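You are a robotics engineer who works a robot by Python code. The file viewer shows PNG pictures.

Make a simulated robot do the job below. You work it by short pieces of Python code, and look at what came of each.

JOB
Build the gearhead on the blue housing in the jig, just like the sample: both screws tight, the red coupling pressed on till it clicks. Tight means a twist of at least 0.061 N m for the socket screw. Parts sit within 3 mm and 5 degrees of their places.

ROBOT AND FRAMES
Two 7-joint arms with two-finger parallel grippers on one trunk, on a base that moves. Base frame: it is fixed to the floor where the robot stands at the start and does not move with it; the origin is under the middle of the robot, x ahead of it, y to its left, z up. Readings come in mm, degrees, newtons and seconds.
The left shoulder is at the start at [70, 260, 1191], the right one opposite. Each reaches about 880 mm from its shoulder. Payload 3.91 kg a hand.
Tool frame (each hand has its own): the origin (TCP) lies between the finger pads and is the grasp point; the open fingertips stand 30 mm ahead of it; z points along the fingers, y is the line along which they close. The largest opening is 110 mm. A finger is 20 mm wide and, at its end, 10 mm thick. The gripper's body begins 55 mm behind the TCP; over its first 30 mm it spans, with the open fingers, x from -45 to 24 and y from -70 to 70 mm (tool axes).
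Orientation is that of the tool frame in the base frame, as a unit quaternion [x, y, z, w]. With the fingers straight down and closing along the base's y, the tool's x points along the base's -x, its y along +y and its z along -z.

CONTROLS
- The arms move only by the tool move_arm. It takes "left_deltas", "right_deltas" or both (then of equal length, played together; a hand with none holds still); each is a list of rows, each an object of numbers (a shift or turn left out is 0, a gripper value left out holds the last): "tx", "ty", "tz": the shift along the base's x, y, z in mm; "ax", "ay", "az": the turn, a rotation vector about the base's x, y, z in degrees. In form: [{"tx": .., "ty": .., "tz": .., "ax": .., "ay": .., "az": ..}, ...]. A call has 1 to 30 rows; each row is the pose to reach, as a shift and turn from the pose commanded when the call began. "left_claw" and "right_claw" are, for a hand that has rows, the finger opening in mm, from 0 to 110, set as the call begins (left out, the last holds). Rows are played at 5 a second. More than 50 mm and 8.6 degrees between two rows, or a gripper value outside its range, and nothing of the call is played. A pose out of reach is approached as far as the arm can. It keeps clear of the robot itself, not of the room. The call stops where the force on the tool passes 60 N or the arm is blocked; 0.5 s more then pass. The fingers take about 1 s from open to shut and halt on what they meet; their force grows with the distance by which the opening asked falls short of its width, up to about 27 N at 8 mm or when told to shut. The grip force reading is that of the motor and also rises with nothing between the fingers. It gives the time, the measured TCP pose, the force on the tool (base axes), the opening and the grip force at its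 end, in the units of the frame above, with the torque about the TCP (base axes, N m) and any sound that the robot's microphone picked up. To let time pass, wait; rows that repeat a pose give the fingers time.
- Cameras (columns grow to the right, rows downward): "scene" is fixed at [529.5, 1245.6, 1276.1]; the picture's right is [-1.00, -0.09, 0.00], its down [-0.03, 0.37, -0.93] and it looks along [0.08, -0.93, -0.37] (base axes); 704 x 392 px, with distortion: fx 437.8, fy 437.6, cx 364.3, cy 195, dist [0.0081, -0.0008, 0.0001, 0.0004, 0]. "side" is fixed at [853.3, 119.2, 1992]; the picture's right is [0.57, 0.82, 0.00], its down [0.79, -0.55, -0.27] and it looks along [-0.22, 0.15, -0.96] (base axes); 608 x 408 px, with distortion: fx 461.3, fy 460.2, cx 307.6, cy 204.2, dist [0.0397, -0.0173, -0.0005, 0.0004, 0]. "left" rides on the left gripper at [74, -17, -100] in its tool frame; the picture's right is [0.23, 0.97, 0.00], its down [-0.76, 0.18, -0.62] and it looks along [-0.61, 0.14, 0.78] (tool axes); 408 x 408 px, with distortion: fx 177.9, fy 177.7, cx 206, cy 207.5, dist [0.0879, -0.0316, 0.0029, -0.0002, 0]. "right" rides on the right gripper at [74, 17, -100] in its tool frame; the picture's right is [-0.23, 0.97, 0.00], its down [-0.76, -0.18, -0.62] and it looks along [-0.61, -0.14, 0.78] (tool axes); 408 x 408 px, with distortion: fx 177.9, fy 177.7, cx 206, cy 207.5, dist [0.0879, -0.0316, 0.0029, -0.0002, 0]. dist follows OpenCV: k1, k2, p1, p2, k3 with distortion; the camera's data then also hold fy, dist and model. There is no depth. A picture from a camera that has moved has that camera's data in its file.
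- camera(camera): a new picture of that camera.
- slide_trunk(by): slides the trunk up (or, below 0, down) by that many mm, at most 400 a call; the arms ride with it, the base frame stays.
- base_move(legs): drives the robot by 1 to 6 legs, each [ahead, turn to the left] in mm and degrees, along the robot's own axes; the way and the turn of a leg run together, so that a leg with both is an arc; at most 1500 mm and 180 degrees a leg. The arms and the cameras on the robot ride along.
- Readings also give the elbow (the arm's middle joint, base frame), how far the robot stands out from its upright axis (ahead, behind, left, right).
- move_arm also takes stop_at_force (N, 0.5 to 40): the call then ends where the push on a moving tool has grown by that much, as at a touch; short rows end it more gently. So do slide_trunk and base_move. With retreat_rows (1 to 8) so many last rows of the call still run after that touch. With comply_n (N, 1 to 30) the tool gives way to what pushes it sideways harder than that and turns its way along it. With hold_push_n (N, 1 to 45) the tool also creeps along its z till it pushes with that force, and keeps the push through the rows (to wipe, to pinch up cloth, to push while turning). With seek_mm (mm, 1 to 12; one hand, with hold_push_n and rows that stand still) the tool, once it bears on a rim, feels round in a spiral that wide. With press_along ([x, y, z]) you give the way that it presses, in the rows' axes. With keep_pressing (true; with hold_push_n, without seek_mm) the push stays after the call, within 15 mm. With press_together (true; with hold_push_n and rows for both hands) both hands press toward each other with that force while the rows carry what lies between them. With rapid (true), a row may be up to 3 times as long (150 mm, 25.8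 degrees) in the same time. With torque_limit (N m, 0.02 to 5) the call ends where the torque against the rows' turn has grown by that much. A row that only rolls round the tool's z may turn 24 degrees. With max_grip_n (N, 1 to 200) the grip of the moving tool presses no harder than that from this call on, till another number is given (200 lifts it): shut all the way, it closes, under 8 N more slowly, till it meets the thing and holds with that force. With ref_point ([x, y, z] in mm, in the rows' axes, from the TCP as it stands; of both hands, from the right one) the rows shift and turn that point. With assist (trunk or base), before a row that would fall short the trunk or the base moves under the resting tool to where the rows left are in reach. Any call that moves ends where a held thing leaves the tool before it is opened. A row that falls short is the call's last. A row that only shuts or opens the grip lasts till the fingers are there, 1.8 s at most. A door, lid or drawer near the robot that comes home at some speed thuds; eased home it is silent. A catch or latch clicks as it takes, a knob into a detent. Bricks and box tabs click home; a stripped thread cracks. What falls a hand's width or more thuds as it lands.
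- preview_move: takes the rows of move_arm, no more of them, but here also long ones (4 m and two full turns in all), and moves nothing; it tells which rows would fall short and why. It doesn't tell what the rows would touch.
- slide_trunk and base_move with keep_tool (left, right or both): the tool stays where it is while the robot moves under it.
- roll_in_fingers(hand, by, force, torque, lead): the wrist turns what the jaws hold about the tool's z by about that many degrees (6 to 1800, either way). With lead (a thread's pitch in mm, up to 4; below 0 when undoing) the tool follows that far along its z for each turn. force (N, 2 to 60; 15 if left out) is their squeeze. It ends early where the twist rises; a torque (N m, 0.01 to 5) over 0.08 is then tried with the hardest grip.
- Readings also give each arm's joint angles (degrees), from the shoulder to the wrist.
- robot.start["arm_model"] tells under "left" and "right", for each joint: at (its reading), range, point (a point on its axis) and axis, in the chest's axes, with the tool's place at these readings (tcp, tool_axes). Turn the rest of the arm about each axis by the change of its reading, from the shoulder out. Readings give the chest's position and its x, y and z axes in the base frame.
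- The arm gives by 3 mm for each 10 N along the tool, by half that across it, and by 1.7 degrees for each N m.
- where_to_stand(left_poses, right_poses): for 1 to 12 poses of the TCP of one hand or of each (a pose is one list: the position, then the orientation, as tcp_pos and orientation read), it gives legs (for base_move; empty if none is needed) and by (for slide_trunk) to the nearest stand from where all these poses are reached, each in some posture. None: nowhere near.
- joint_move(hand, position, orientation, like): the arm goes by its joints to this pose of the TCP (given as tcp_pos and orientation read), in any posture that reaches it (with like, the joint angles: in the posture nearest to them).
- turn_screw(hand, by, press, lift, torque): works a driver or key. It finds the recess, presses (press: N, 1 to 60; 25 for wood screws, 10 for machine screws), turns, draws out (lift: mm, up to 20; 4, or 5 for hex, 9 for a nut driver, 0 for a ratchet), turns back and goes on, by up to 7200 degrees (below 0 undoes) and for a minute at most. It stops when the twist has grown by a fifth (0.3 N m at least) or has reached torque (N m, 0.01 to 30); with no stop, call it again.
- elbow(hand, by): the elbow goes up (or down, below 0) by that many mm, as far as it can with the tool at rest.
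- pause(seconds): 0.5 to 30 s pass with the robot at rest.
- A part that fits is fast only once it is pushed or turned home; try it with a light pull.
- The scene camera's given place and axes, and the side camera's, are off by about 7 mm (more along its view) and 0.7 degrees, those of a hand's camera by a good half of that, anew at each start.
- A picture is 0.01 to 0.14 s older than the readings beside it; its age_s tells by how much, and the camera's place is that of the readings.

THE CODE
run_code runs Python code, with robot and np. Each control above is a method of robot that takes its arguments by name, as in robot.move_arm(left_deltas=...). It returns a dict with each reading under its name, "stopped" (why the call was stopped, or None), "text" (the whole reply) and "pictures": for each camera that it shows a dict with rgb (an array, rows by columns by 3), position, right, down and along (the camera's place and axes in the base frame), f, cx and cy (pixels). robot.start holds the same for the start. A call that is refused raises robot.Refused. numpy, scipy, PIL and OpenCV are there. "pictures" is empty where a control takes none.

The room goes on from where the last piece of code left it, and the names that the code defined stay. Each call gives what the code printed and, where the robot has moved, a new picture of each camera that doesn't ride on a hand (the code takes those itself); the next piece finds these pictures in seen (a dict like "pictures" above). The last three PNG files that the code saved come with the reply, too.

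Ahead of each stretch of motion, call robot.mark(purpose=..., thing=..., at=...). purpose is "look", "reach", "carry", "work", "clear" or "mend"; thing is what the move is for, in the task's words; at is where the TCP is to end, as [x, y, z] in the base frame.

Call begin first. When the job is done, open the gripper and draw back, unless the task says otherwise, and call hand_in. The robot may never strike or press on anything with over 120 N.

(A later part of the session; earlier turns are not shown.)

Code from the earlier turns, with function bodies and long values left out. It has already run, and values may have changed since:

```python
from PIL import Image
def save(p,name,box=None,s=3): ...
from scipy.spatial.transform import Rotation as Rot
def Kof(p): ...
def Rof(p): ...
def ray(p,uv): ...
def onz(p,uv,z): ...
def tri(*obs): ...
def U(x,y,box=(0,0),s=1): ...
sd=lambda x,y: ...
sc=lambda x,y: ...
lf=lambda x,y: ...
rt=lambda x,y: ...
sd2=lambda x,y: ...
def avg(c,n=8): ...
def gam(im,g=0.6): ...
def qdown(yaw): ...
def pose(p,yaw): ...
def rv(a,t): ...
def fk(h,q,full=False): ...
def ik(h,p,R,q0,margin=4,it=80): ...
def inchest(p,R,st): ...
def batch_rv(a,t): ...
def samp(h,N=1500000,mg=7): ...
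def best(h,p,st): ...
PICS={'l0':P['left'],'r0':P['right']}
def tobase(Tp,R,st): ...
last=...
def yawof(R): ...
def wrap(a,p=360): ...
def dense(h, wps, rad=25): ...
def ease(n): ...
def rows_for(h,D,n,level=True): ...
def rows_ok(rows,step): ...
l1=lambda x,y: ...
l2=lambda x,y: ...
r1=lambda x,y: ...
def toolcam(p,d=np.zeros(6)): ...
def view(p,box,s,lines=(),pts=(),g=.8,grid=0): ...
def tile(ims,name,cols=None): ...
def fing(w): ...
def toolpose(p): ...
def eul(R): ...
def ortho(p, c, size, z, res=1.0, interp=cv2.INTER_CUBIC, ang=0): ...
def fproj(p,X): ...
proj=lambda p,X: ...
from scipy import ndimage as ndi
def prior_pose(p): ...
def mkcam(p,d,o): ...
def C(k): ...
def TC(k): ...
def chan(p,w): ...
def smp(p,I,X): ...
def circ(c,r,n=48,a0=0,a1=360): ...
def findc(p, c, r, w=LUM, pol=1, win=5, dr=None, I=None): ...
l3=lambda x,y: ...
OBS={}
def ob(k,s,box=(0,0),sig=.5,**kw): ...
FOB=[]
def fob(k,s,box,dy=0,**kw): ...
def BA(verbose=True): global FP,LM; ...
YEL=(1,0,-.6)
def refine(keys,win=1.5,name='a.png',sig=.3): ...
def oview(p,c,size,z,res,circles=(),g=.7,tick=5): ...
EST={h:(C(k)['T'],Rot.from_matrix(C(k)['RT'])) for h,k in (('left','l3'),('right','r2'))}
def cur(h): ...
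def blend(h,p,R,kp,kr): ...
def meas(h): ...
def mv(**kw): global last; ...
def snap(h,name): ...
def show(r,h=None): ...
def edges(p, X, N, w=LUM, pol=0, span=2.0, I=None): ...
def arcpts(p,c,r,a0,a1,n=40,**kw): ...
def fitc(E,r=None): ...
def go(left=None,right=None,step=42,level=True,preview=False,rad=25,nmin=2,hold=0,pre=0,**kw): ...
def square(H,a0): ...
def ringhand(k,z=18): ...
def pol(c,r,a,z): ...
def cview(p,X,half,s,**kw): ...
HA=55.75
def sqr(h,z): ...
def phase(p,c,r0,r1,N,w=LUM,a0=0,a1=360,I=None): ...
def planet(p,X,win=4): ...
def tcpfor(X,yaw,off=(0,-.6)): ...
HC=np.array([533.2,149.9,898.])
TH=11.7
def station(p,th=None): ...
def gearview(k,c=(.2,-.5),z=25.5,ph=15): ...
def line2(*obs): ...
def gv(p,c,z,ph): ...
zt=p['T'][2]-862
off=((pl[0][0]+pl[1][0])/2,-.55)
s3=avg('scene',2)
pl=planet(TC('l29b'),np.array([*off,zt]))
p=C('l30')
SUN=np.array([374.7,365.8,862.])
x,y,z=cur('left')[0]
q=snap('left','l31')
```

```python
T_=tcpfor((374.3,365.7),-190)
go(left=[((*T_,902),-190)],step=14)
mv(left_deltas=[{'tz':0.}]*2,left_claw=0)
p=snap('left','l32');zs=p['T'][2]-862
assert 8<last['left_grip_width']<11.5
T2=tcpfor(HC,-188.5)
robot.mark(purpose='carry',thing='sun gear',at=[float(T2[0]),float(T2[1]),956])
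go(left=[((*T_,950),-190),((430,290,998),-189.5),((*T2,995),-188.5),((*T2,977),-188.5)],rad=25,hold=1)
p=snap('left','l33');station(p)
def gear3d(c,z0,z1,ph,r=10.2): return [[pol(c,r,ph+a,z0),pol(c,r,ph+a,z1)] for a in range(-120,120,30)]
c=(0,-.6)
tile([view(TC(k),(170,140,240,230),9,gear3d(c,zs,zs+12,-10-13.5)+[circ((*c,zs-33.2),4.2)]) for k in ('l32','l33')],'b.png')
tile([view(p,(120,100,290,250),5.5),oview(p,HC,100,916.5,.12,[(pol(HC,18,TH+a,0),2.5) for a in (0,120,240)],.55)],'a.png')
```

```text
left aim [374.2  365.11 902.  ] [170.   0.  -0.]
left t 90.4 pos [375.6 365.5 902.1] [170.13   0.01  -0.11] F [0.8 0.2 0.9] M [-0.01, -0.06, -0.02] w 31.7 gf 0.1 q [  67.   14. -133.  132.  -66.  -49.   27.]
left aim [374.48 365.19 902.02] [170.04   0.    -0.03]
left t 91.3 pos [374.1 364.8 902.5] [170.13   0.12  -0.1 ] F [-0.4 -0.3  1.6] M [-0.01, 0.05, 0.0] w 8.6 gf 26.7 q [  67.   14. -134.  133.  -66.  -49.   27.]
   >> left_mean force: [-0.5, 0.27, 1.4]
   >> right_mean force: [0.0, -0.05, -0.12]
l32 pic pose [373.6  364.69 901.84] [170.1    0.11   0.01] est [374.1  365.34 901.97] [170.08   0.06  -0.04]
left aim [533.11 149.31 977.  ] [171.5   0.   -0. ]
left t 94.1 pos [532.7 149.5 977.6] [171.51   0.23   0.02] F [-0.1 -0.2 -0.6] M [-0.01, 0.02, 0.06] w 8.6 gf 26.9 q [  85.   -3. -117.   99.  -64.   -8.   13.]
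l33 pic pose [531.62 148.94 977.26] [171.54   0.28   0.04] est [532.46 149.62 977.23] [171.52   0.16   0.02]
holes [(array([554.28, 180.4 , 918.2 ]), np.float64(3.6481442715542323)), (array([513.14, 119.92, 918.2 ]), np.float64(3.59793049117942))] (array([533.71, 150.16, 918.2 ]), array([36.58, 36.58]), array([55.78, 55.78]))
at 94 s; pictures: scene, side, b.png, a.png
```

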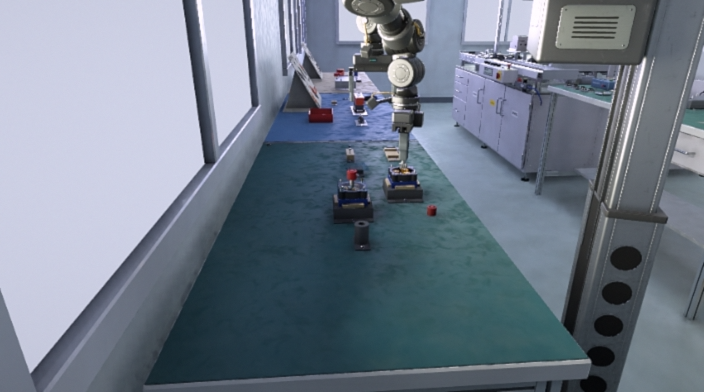

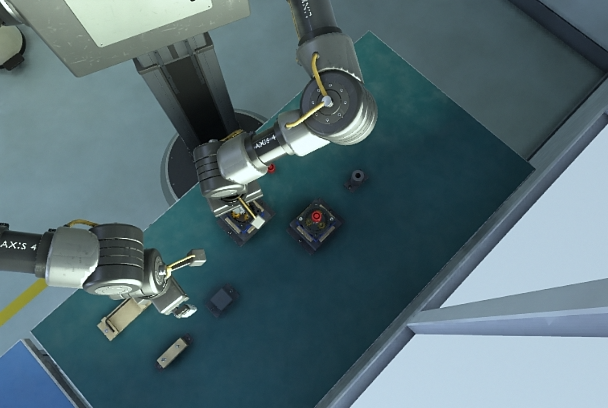

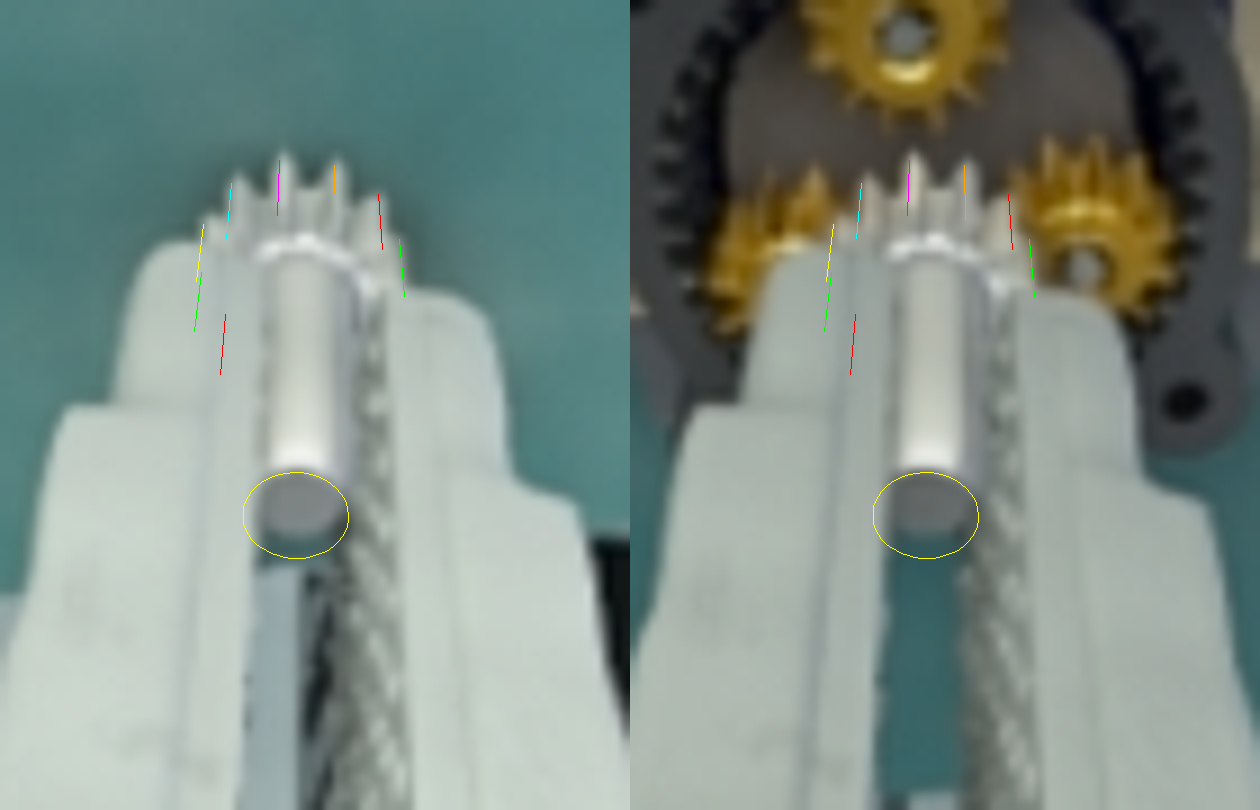

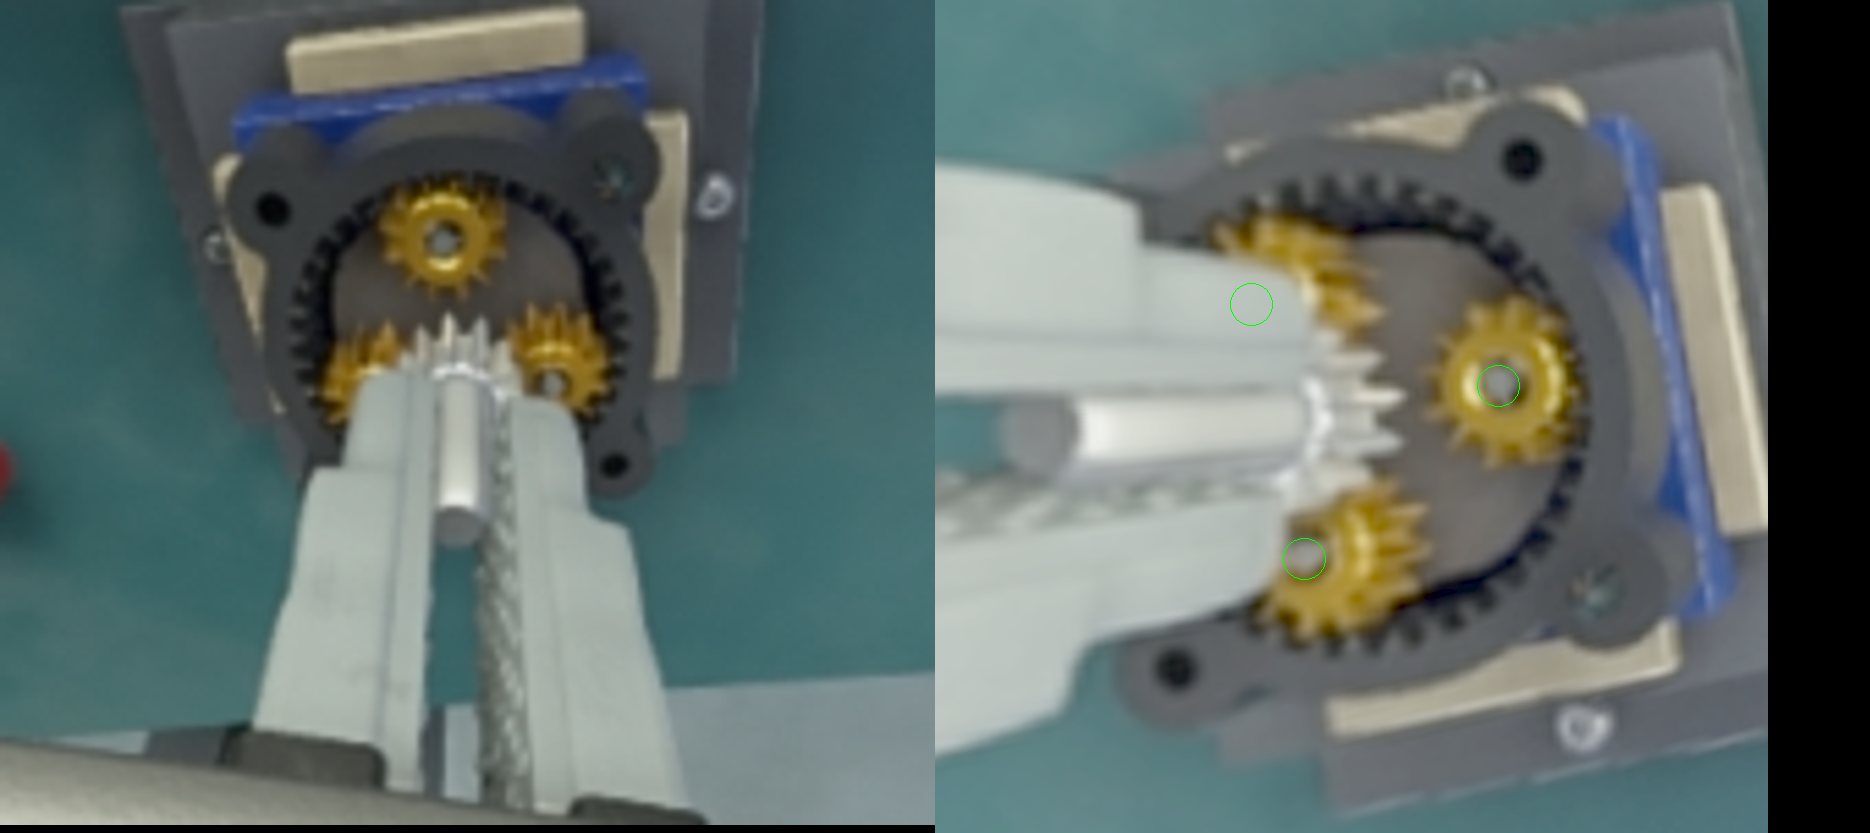

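```python
go(left=[((532.6,149.8,970.5),-188.5)],step=4)
p=snap('left','l34');H=station(p)
cc=H[0][0][:2]-np.array([20.75,30.3]);print(cc)
T2=tcpfor(cc,-188.5,(.4,-.35));print(T2)
assert np.linalg.norm(T2-cur('left')[0][:2])<2
go(left=[((*T2,969.5),-188.5),((*T2,955.5),-188.5)],step=3,rad=.5,stop_at_force=4)
p=snap('left','l35');station(p)
tile([view(p,(120,100,290,250),6)],'a.png')
```

```text
left aim [532.6 149.8 970.5] [171.5   0.   -0. ]
left t 94.8 pos [534.5 148.6 970.5] [171.74  -0.24   0.1 ] F [ 1.2 -0.5 -1.2] M [0.0, 0.01, 0.02] w 8.6 gf 27.3 q [  85.   -3. -117.   98.  -64.   -9.   13.]
l34 pic pose [533.05 148.89 970.17] [171.68  -0.25   0.06] est [532.94 149.72 970.34] [171.61  -0.12   0.04]
holes [(array([552.66, 181.17, 918.2 ]), np.float64(3.9987177976316617)), (array([511.71, 120.62, 918.2 ]), np.float64(3.5817145297500783))] (array([532.19, 150.89, 918.2 ]), array([36.55, 36.55]), array([55.93, 55.93]))
[531.91 150.87]
[531.46 150.59]
left aim [531.46 150.59 955.5 ] [171.5   0.   -0. ]
left t 96.7 pos [533.1 148.5 957.1] [171.62  -0.24   0.1 ] F [-0.4  0.3  0.6] M [0.03, 0.02, 0.01] w 8.6 gf 27.2 q [  83.   -4. -118.   96.  -63.  -10.   12.]
l35 pic pose [531.45 148.77 957.71] [171.59  -0.37   0.09] est [531.63 150.11 956.33] [171.55  -0.16   0.05]
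holes [(array([553.22, 181.06, 918.2 ]), np.float64(3.759307585728717)), (array([512.84, 119.41, 918.2 ]), np.float64(3.1684340708568044))] (array([533.03, 150.23, 918.2 ]), array([36.85, 36.85]), array([56.77, 56.77]))
at 97 s; pictures: scene, side, a.png
```

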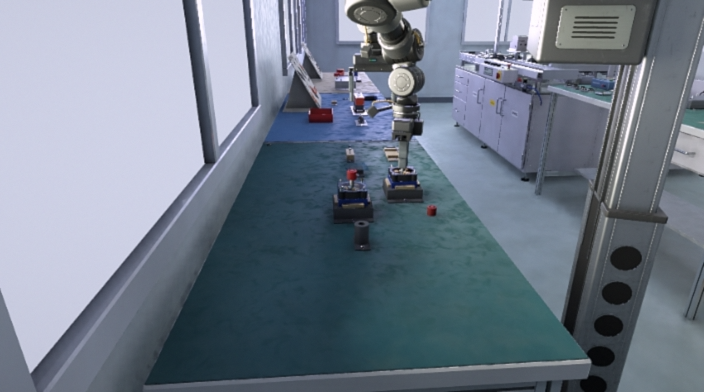

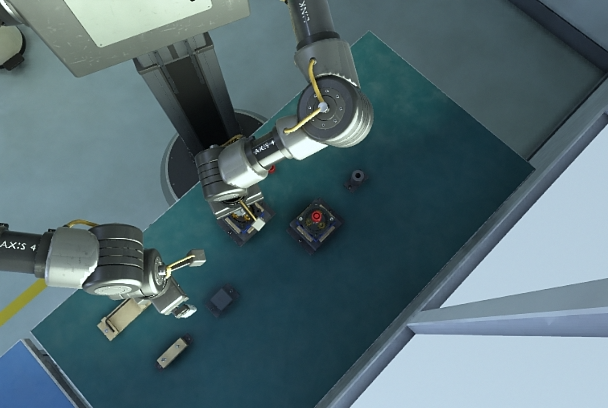

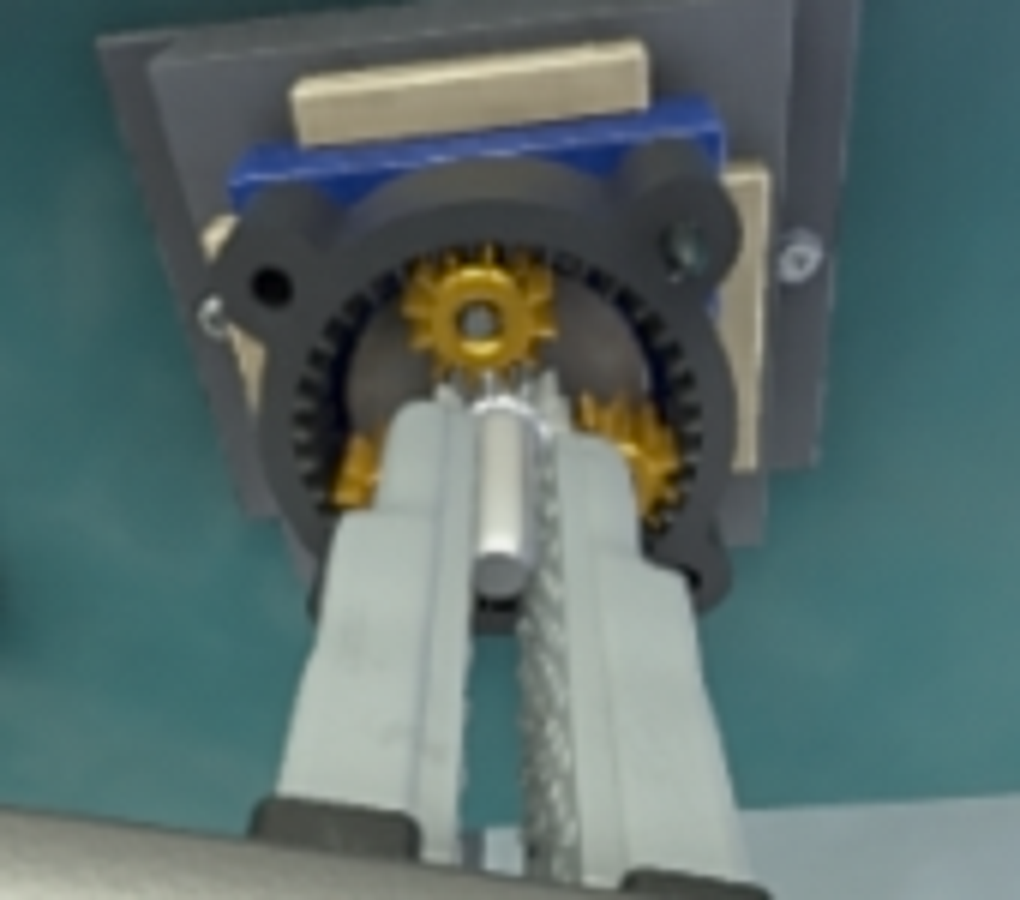

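```python
x,y,z=cur('left')[0]
robot.mark(purpose='clear',thing='sun gear',at=[531,155,1000])
go(left=[((x+.5,y,990),None),((531,155,1000),None)],pre=2,left_claw=44,step=25,rad=5)
p=snap('left','l36');station(p)
q=snap('right','r3')
CV=np.array([673.9,-7.4,873.])
def enh(p,c,size,z,res,k=5,sig=8):
    im=ortho(p,c,size,z,res).astype(float);b=ndi.gaussian_filter(im,(sig/res,sig/res,0));return Image.fromarray(np.clip(110+k*(im-b),0,255).astype(np.uint8))
tile([oview(p,HC,100,916.5,.12,[(pol(HC,18,TH+a,0),2.5) for a in (0,120,240)]+[(HC,7)],.6)],'a.png')
tile([oview(C('r1'),CV,110,873,.18,[(CV,36.55)]),oview(q,CV,110,873,.18),enh(q,CV,110,873,.18)],'b.png')
```

```text
left aim [ 531.  155. 1000.] [171.55   0.    -0.  ]
left t 98.6 pos [531.6 154.1 999.5] [171.62   0.11   0.01] F [-0.1  0.  -0.1] M [0.04, -0.06, 0.0] w 43.7 gf 0.1 q [  87.   -2. -115.  102.  -66.   -8.   15.]
l36 pic pose [530.15 155.22 999.66] [171.59   0.21   0.12] est [530.77 155.3  999.77] [171.58   0.09   0.04]
holes [(array([554.01, 180.68, 918.2 ]), np.float64(4.187539096546227)), (array([512.58, 119.74, 918.2 ]), np.float64(4.798397969959438))] (array([533.3 , 150.21, 918.2 ]), array([36.85, 36.85]), array([55.8, 55.8]))
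r3 pic pose [ 629.92  -50.49 1090.71] [-85.     0.34   0.12] est [ 630.69  -50.25 1090.8 ] [-85.02   0.34   0.06]
at 99 s; pictures: scene, side, a.png, b.png
```

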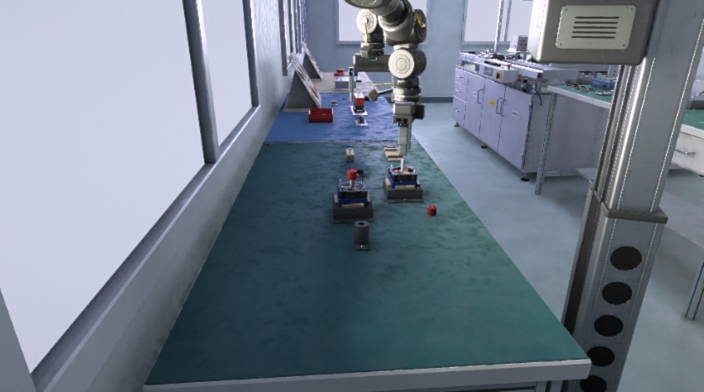

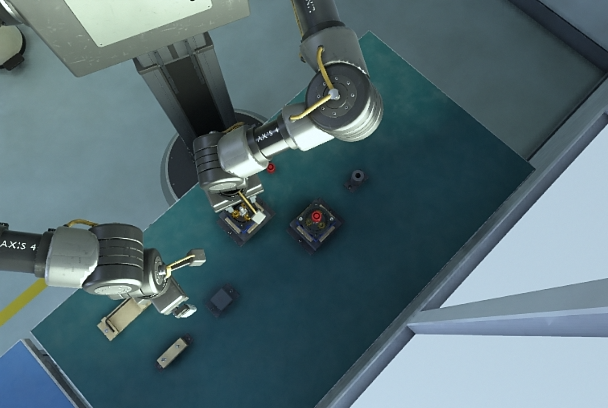

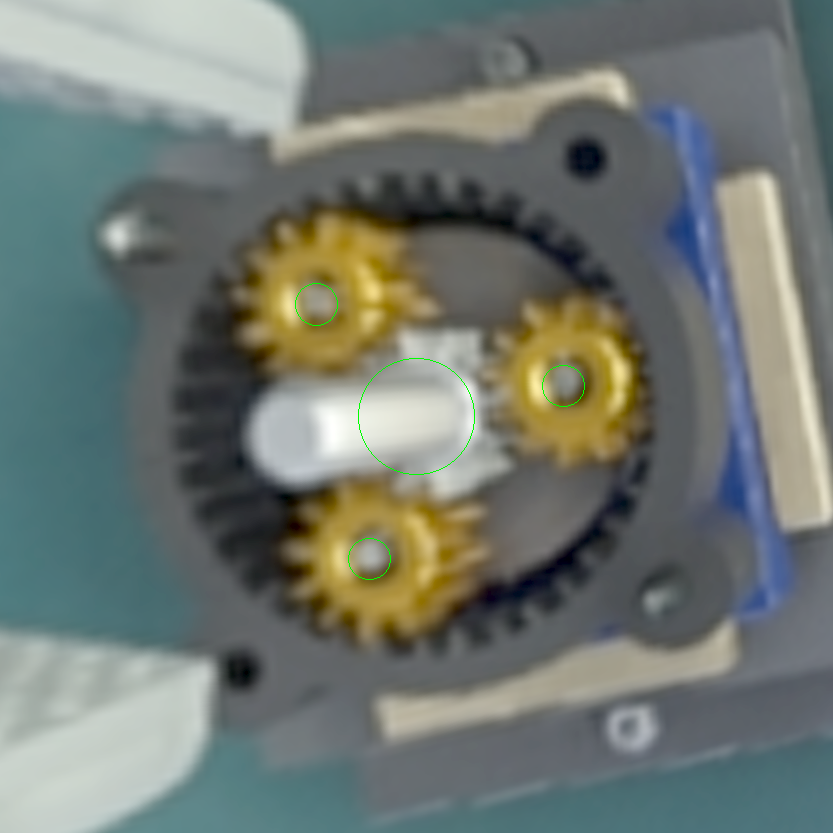

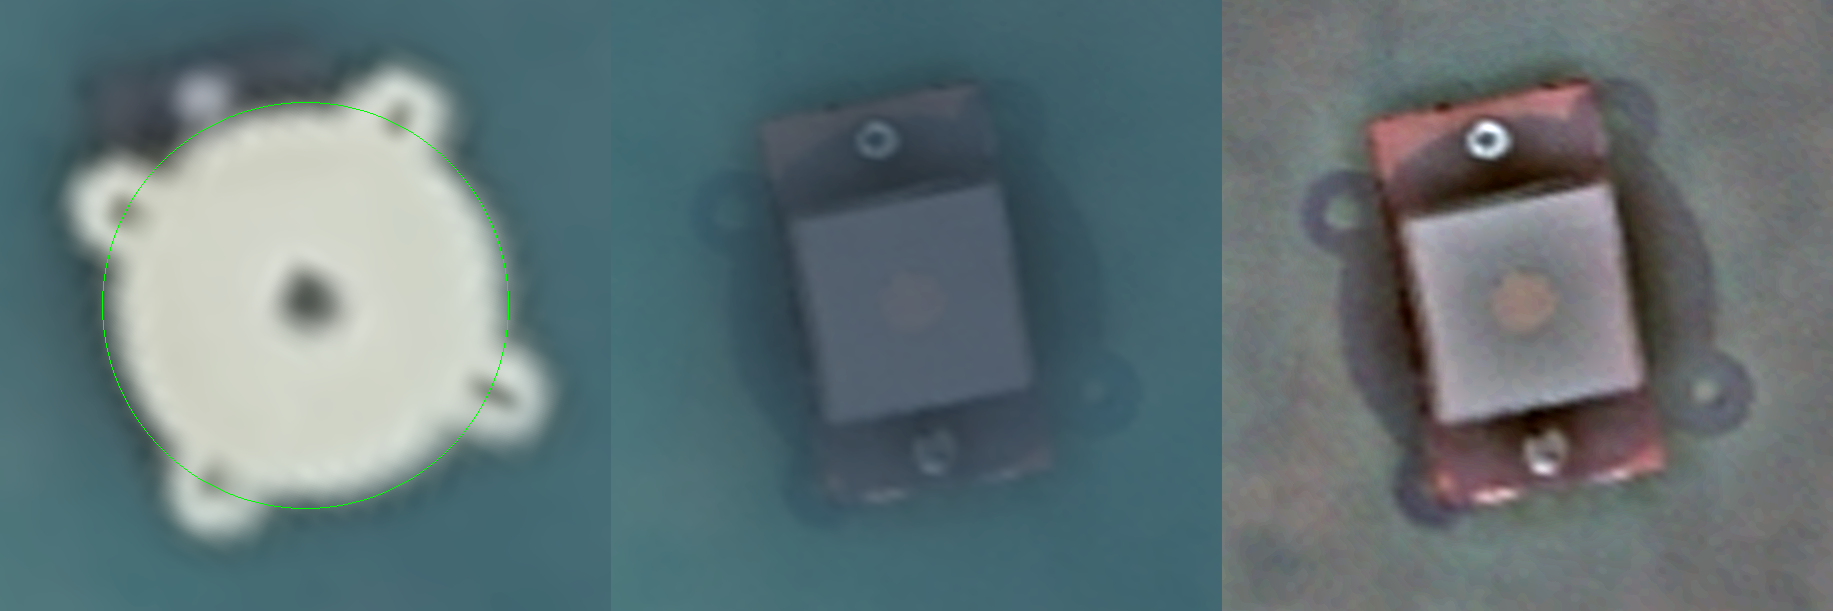

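```python
robot.mark(purpose='reach',thing='clear cover',at=[673.5,-6.7,898])
go(left=[((470,400,1020),-160)],right=[((672,-10,990),-155),((673.5,-6.7,945),-161.2)],right_claw=92,rad=30)
p=snap('right','r4');snap('left','l37')
save(gam(p['rgb'],.7),'a.png',(0,0,408,280),3)
tile([oview(p,CV,110,873,.14),enh(p,CV,110,873,.14)],'b.png')
save(gam(PICS['l37']['rgb'],.7),'c.png',(0,0,408,280),2.5)
```

```text
left aim [ 470.  400. 1020.] [-160.    0.   -0.]
left t 101.6 pos [ 470.   398.7 1019.9] [-160.3     0.07   -0.25] F [ 0.4 -0.6  0.2] M [-0.01, 0.0, 0.0] w 43.7 gf 0.0 q [  89.   31. -124.  143.  -68.  -27.   47.]
right aim [673.5  -6.7 945. ] [-161.2    0.    -0. ]
right t 101.6 pos [673.3  -8.1 945.7] [-161.11   -0.11    0.02] F [ 0.2 -0.1  0.2] M [0.0, 0.01, -0.01] w 92.1 gf 0.1 q [  78.    9. -109.   65.  -67.   -2.  -62.]
r4 pic pose [673.57 -10.22 945.71] [-161.11   -0.16   -0.14] est [673.39  -7.88 945.4 ] [-161.14   -0.09   -0.04]
l37 pic pose [ 469.7   399.19 1018.65] [-160.34   -0.03   -0.12] est [ 469.85  399.66 1019.5 ] [-160.21    0.02   -0.12]
at 102 s; pictures: scene, side, a.png, b.png, c.png
```

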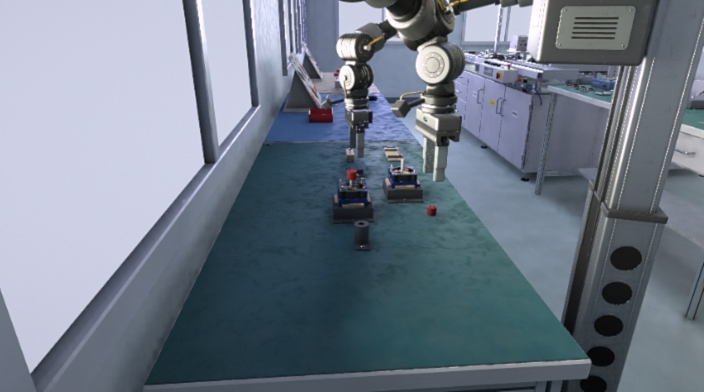

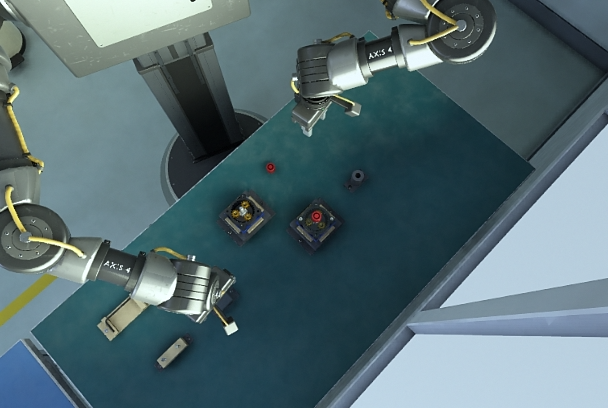

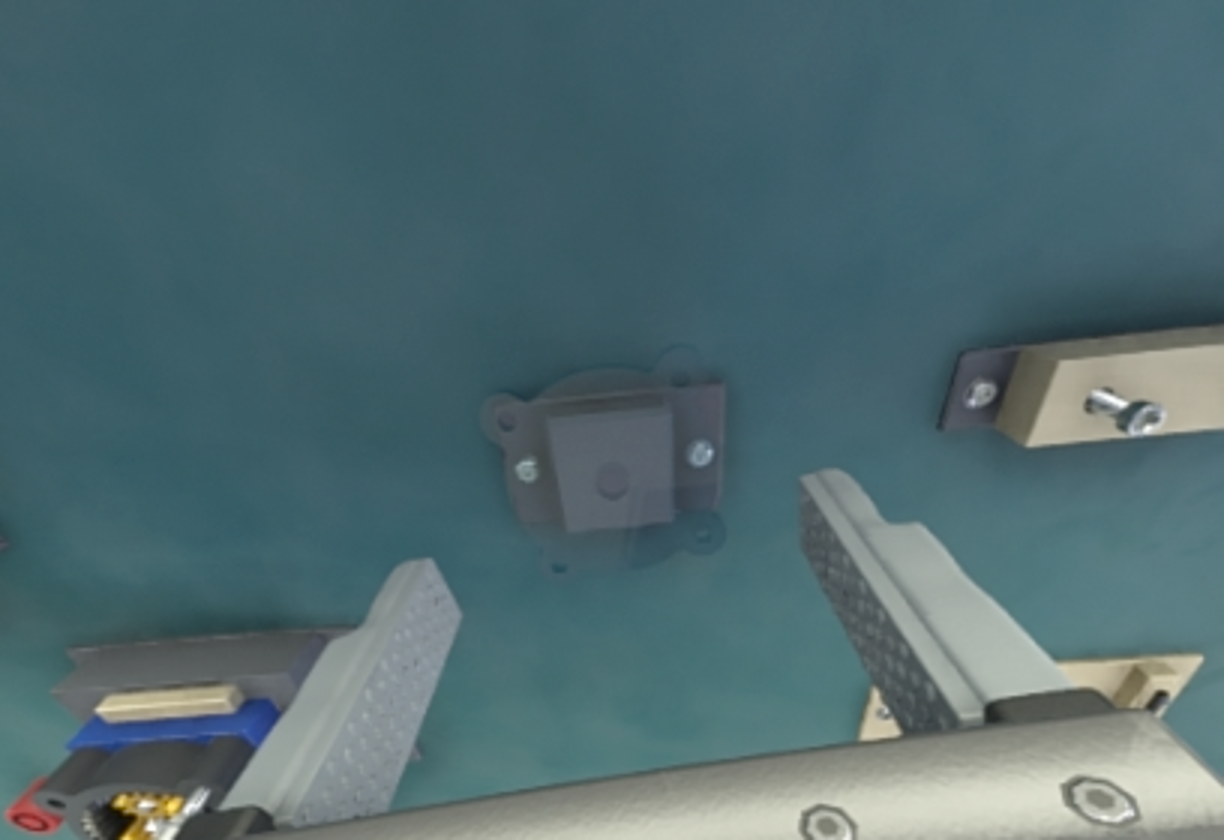

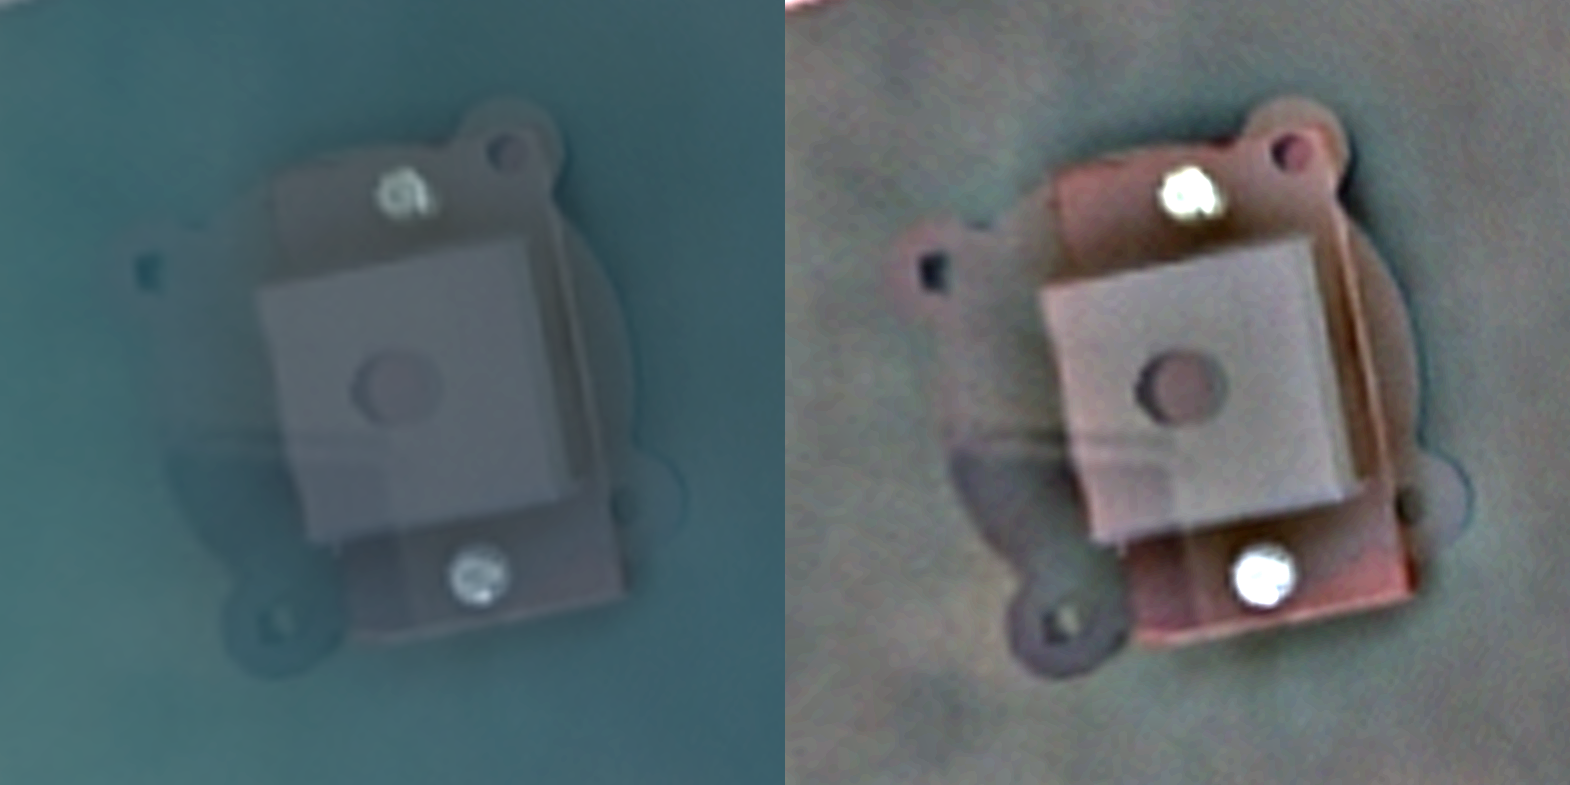

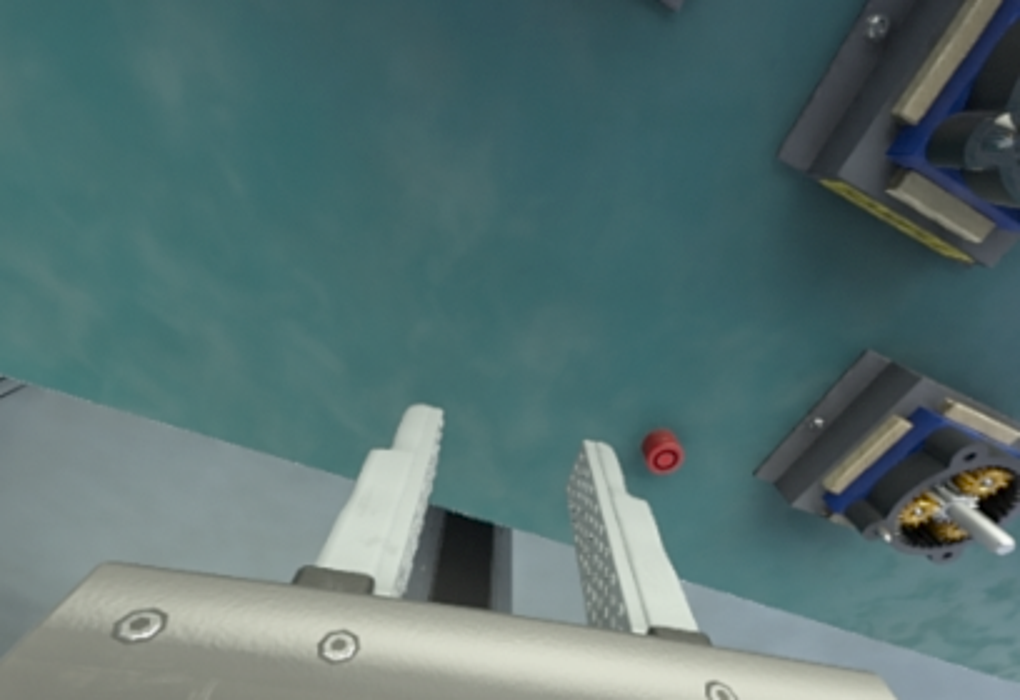

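```python
def oo(k,c,size,z,res,sig=.35,dx=0,**kw):
    p=C(k);n=int(size/res)
    for nm,(u,v) in kw.items(): OBS[k,nm]=(proj(p,[c[0]+(u-dx-n/2)*res,c[1]-(v-n/2)*res,z])[0],sig)
oo('r3',CV,110,873,.18,dx=611,sNW=(793,220),sNE=(997,184),sSE=(1032,385),sSW=(829,422),bN=(876,139),bS=(934,451),cW=(731,212),cE=(1095,391),cov=(913,302))
oo('r4',CV,110,873,.14,sNW=(257,290),sNE=(522,242),sSE=(565,498),sSW=(305,545),bN=(402,192),bS=(478,577),cW=(150,271),cE=(632,505),cov=(392,388.5))
OBS['r2','cov']=OBS['r3','cov']
fob('r4',3,(0,0),mn=(432,559),mf=(462,615),pn=(801,477),pf=(800,543))
refine([(k,n) for k in ('l33','l36','l23','l37') for n in ('rNE','rSW')]+[('r4','rNE'),('r4','coup'),('l37','coup')],win=2.5)
BA(['r3','r4','l37'])
```

```text
l37 [-0.21 -0.29  0.3  -0.07  0.01 -0.04] {'coup': 0.16, 'rNE': 0.12, 'rSW': 0.12}
r3 [ 0.06 -0.12  0.05 -0.01 -0.01 -0.01] {'bN': 0.16, 'bS': 0.11, 'cE': 0.11, 'cW': 0.09, 'cov': 0.03, 'sNE': 0.05, 'sNW': 0.2, 'sSE': 0.12, 'sSW': 0.11}
r4 [ 0.21  0.05 -0.31 -0.04 -0.03 -0.04] {'bN': 0.16, 'bS': 0.08, 'cE': 0.07, 'cW': 0.09, 'coup': 0.1, 'cov': 0.11, 'rNE': 0.14, 'sNE': 0.05, 'sNW': 0.2, 'sSE': 0.09, 'sSW': 0.09}
fingers [-0.35  0.31 -0.04  0.31 -0.23 -0.45  0.34 -0.32  0.18 -0.27 -0.14 -0.26 -0.47  0.1   0.2  -0.56 -0.11  0.3   0.21 -0.15  0.12 -0.42  0.07 -0.3
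  0.28  0.02 -0.16  0.26 -0.33  0.24  0.41  0.04 -0.25 -0.35  0.25  0.23 -0.57  0.17  0.32  1.7 ]
CAL {'left': array([-1.12,  1.3 ,  2.94, -0.48,  0.31,  0.26]), 'right': array([-3.02,  0.47,  9.41, -0.13, -0.01,  0.42])} [ 0.81 -0.26 -0.19] 
sd [0.43 0.26 0.86 0.08 0.07 0.05 0.49 0.24 0.84 0.11 0.08 0.07 0.21 0.71 0.09]
bN [668.48  22.66 856.51]; bS [679.46 -36.81 855.08]; cE [707.04 -23.49 870.49]; cW [641.01   9.49 873.85]; carr [610.17 439.33 902.19]; coup [458.7  274.09 869.95]; cov [673.85  -6.98 872.24]; hNE [553.49 180.55 897.81]; hSW [512.09 120.   897.45]; p1 [591.72 583.33 862.26]; p3 [785.02 674.26 863.71]; rNE [553.86 180.63 917.31]; rSW [512.55 119.76 917.28]; rgE [553.3  457.64 870.27]; rgN [531.93 504.74 870.01]; rgS [506.08 436.3  870.14]; rgW [484.87 483.44 870.08]; ringE [548.46 360.94 869.8 ]; ringN [527.71 408.34 869.73]; ringS [500.81 340.07 869.46]; ringW [480.12 387.65 869.52]; sNE [690.    14.2  865.82]; sNW [652.3    7.45 867.41]; sSE [696.31 -22.99 866.31]; sSW [658.89 -29.58 867.07]; stop [649.22 284.19 956.5 ]
at 102 s; pictures: a.png
```

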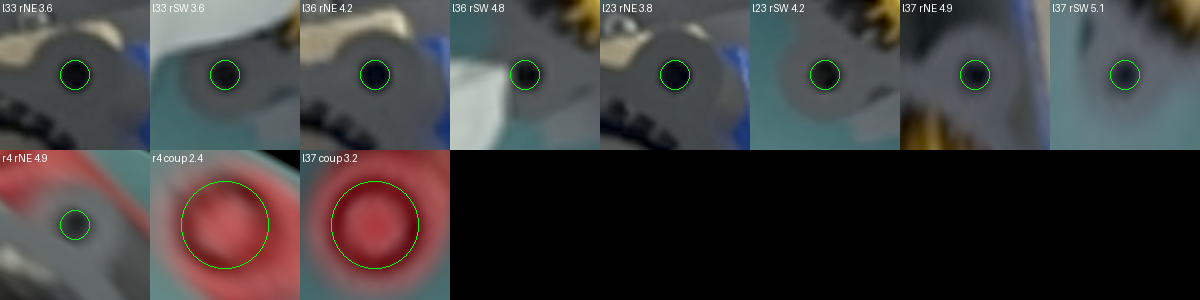

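```python
FOB.pop()
def sync(h,k): c=C(k);EST[h]=(c['T'].copy(),Rot.from_matrix(c['RT']))
sync('right','r4')
CV=np.array([673.95,-7.0,872.])
go(right=[((*CV[:2],897),-161.4)],step=16)
p=snap('right','r5')
tile([view(p,(110,110,300,260),4.5,g=.6),enh(p,CV,100,872,.125,4)],'b.png')
```

```text
right aim [673.95  -7.   897.  ] [-161.4    0.    -0. ]
right t 103.1 pos [673.4  -7.3 896.1] [-161.58    0.23   -0.04] F [-0.1  0.4 -1. ] M [-0.03, 0.01, -0.02] w 92.1 gf 0.0 q [  74.    6. -111.   56.  -62.   -1.  -66.]
r5 pic pose [673.24  -8.27 895.62] [-161.49    0.17   -0.  ] est [673.6   -7.06 896.4 ] [-161.47    0.1    -0.01]
at 103 s; pictures: scene, side, b.png
```

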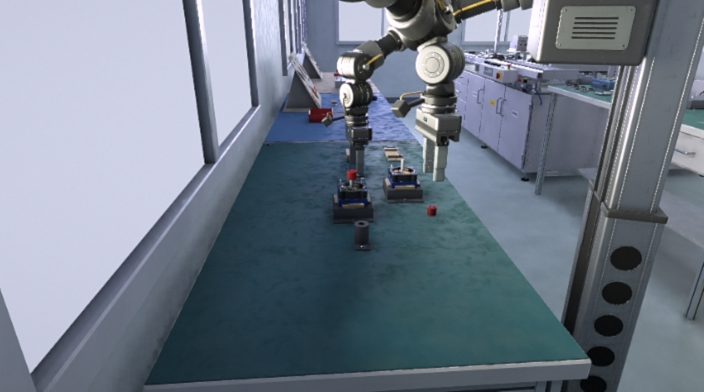

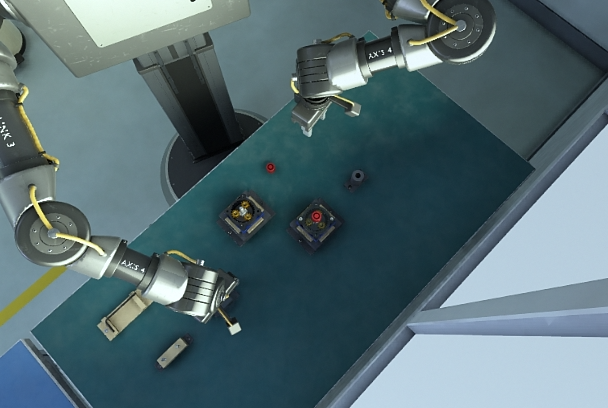

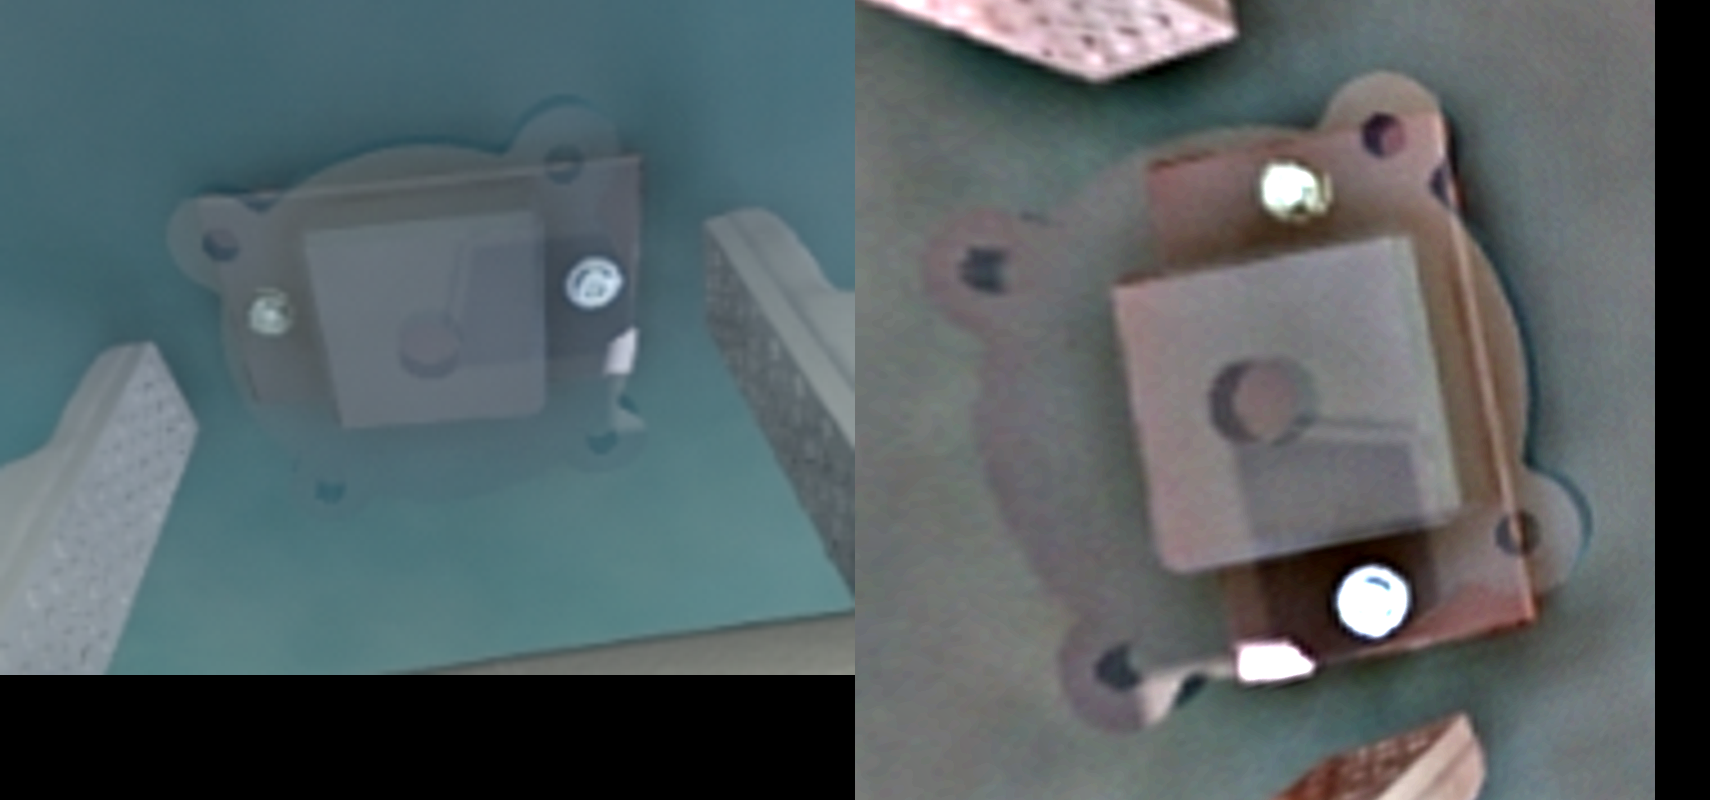

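```python
go(right=[((674.7,-7.1,898.6),-161.4)],right_claw=0,hold=2)
p=snap('right','r6');t=TC('r6')
tile([view(p,(110,110,300,260),4.5,g=.6),enh(t,(0,0),100,24.5,.125,4)],'b.png')
```

```text
right aim [674.7  -7.1 898.6] [-161.4    0.    -0. ]
right t 104.4 pos [675.7  -5.9 899.1] [-161.36    0.09   -0.13] F [0.5 0.8 0. ] M [0.0, -0.04, 0.03] w 67.4 gf 27.5 q [  74.    6. -111.   56.  -62.   -1.  -66.]
   >> left_mean force: [-0.17, 0.26, 0.17]
   >> right_mean force: [0.0, -0.08, 0.33]
r6 pic pose [674.42  -7.34 899.29] [-161.42    0.07    0.01] est [674.7   -6.64 898.82] [-161.4     0.04   -0.02]
at 104 s; pictures: scene, side, b.png
```

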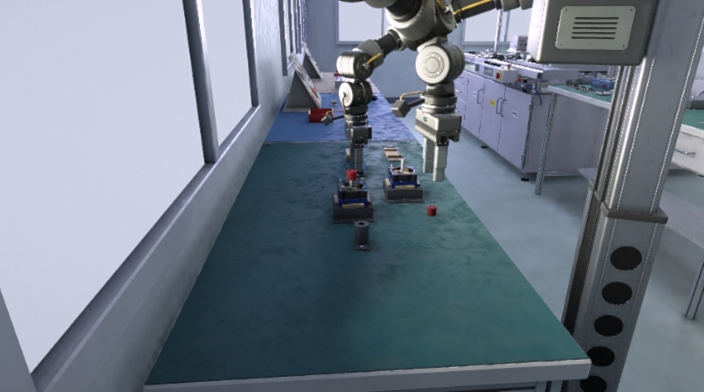

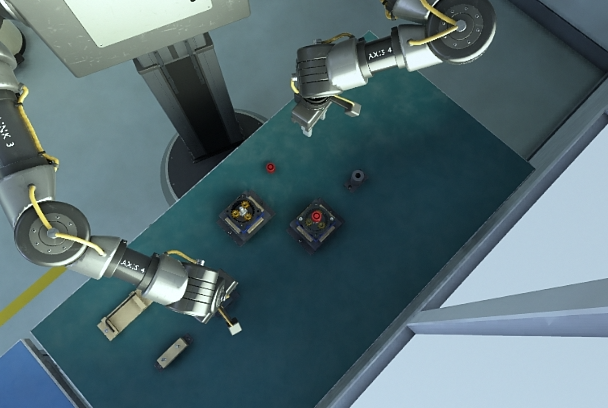

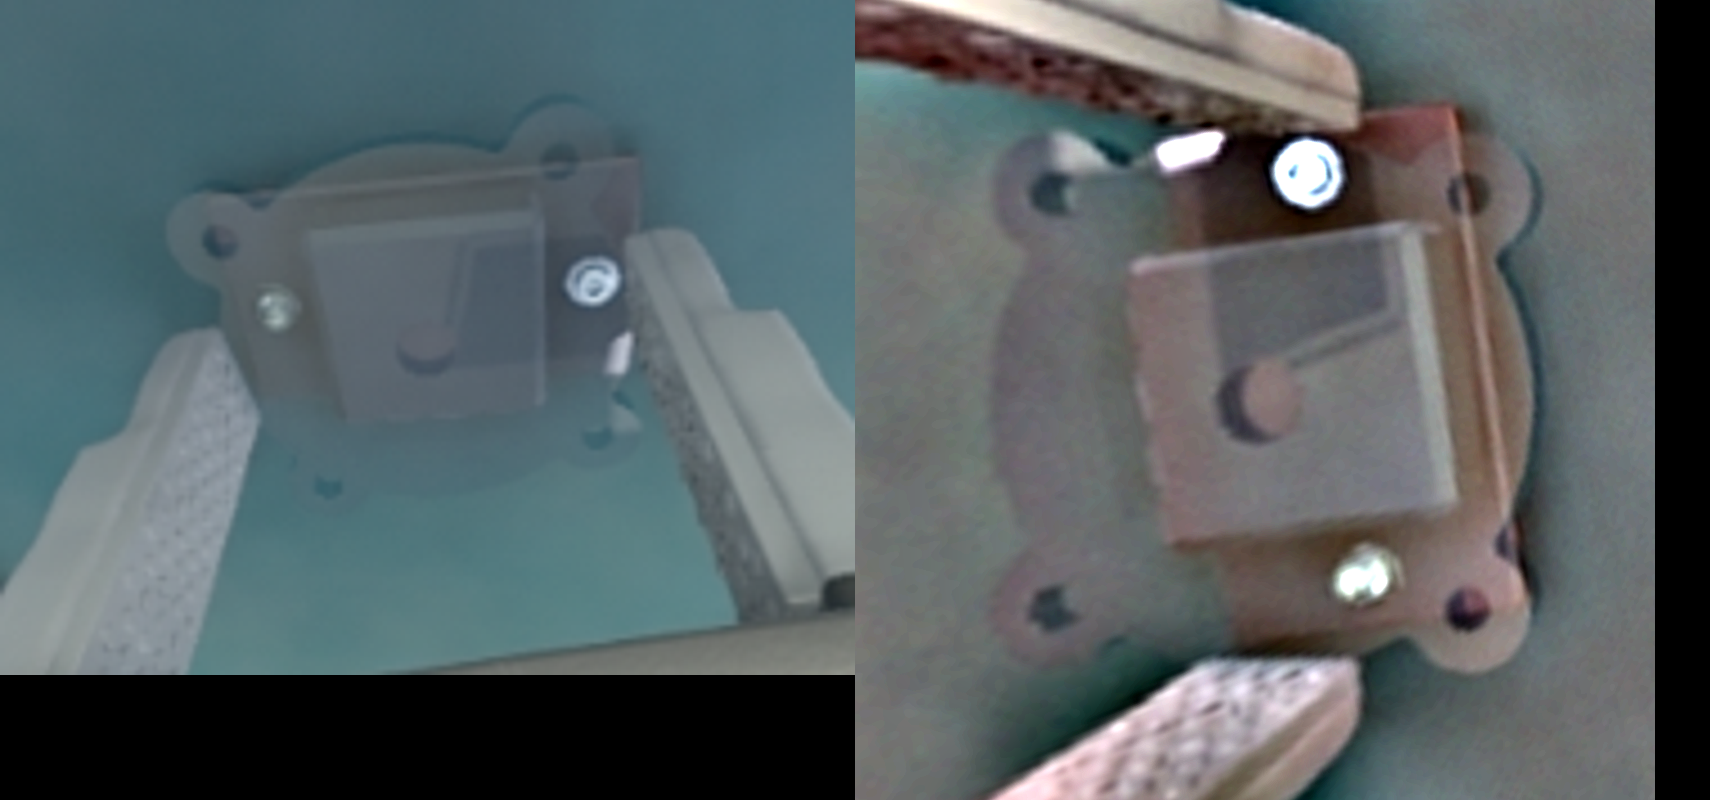

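```python
robot.mark(purpose='carry',thing='clear cover',at=[532.3,149.9,947])
go(right=[((674.7,-6.6,940),-161.5),((620,55,998),-165),((532.3,149.9,997),-169.3),((532.3,149.9,984),-169.3)],rad=25,step=35,hold=1)
p=snap('right','r7');t=TC('r7');station(p)
tile([view(p,(110,110,300,260),4.5,g=.7),oview(t,(0,0),100,24,.125,[((1,0),6)]+[(pol((1,0),36.55,a,0),2.6) for a in (45,135,225,315)])],'b.png')
tile([oview(p,HC,100,918,.125,[(pol(HC,36.55,HA+a,0),2.3) for a in (0,90,180,270)]),oview(p,HC,40,948.5,.05,[(HC,5)])],'a.png')
```

```text
right aim [532.3 149.9 984. ] [-169.3    0.    -0. ]
right t 107.0 pos [530.1 149.  984.8] [-169.22   -0.02   -0.23] F [ 0.7 -0.2  0.1] M [0.0, -0.04, -0.02] w 67.4 gf 26.8 q [  83.   -3. -112.   98.  -70.  -10.  -11.]
r7 pic pose [532.2  147.86 986.01] [-169.19   -0.22   -0.15] est [531.44 149.33 984.82] [-169.24   -0.07   -0.12]
holes [(array([554.01, 180.54, 918.2 ]), np.float64(3.754800756856009)), (array([512.76, 119.75, 918.2 ]), np.float64(2.2762652091478848))] (array([533.39, 150.14, 918.2 ]), array([36.73, 36.73]), array([55.84, 55.84]))
at 107 s; pictures: scene, side, b.png, a.png
```

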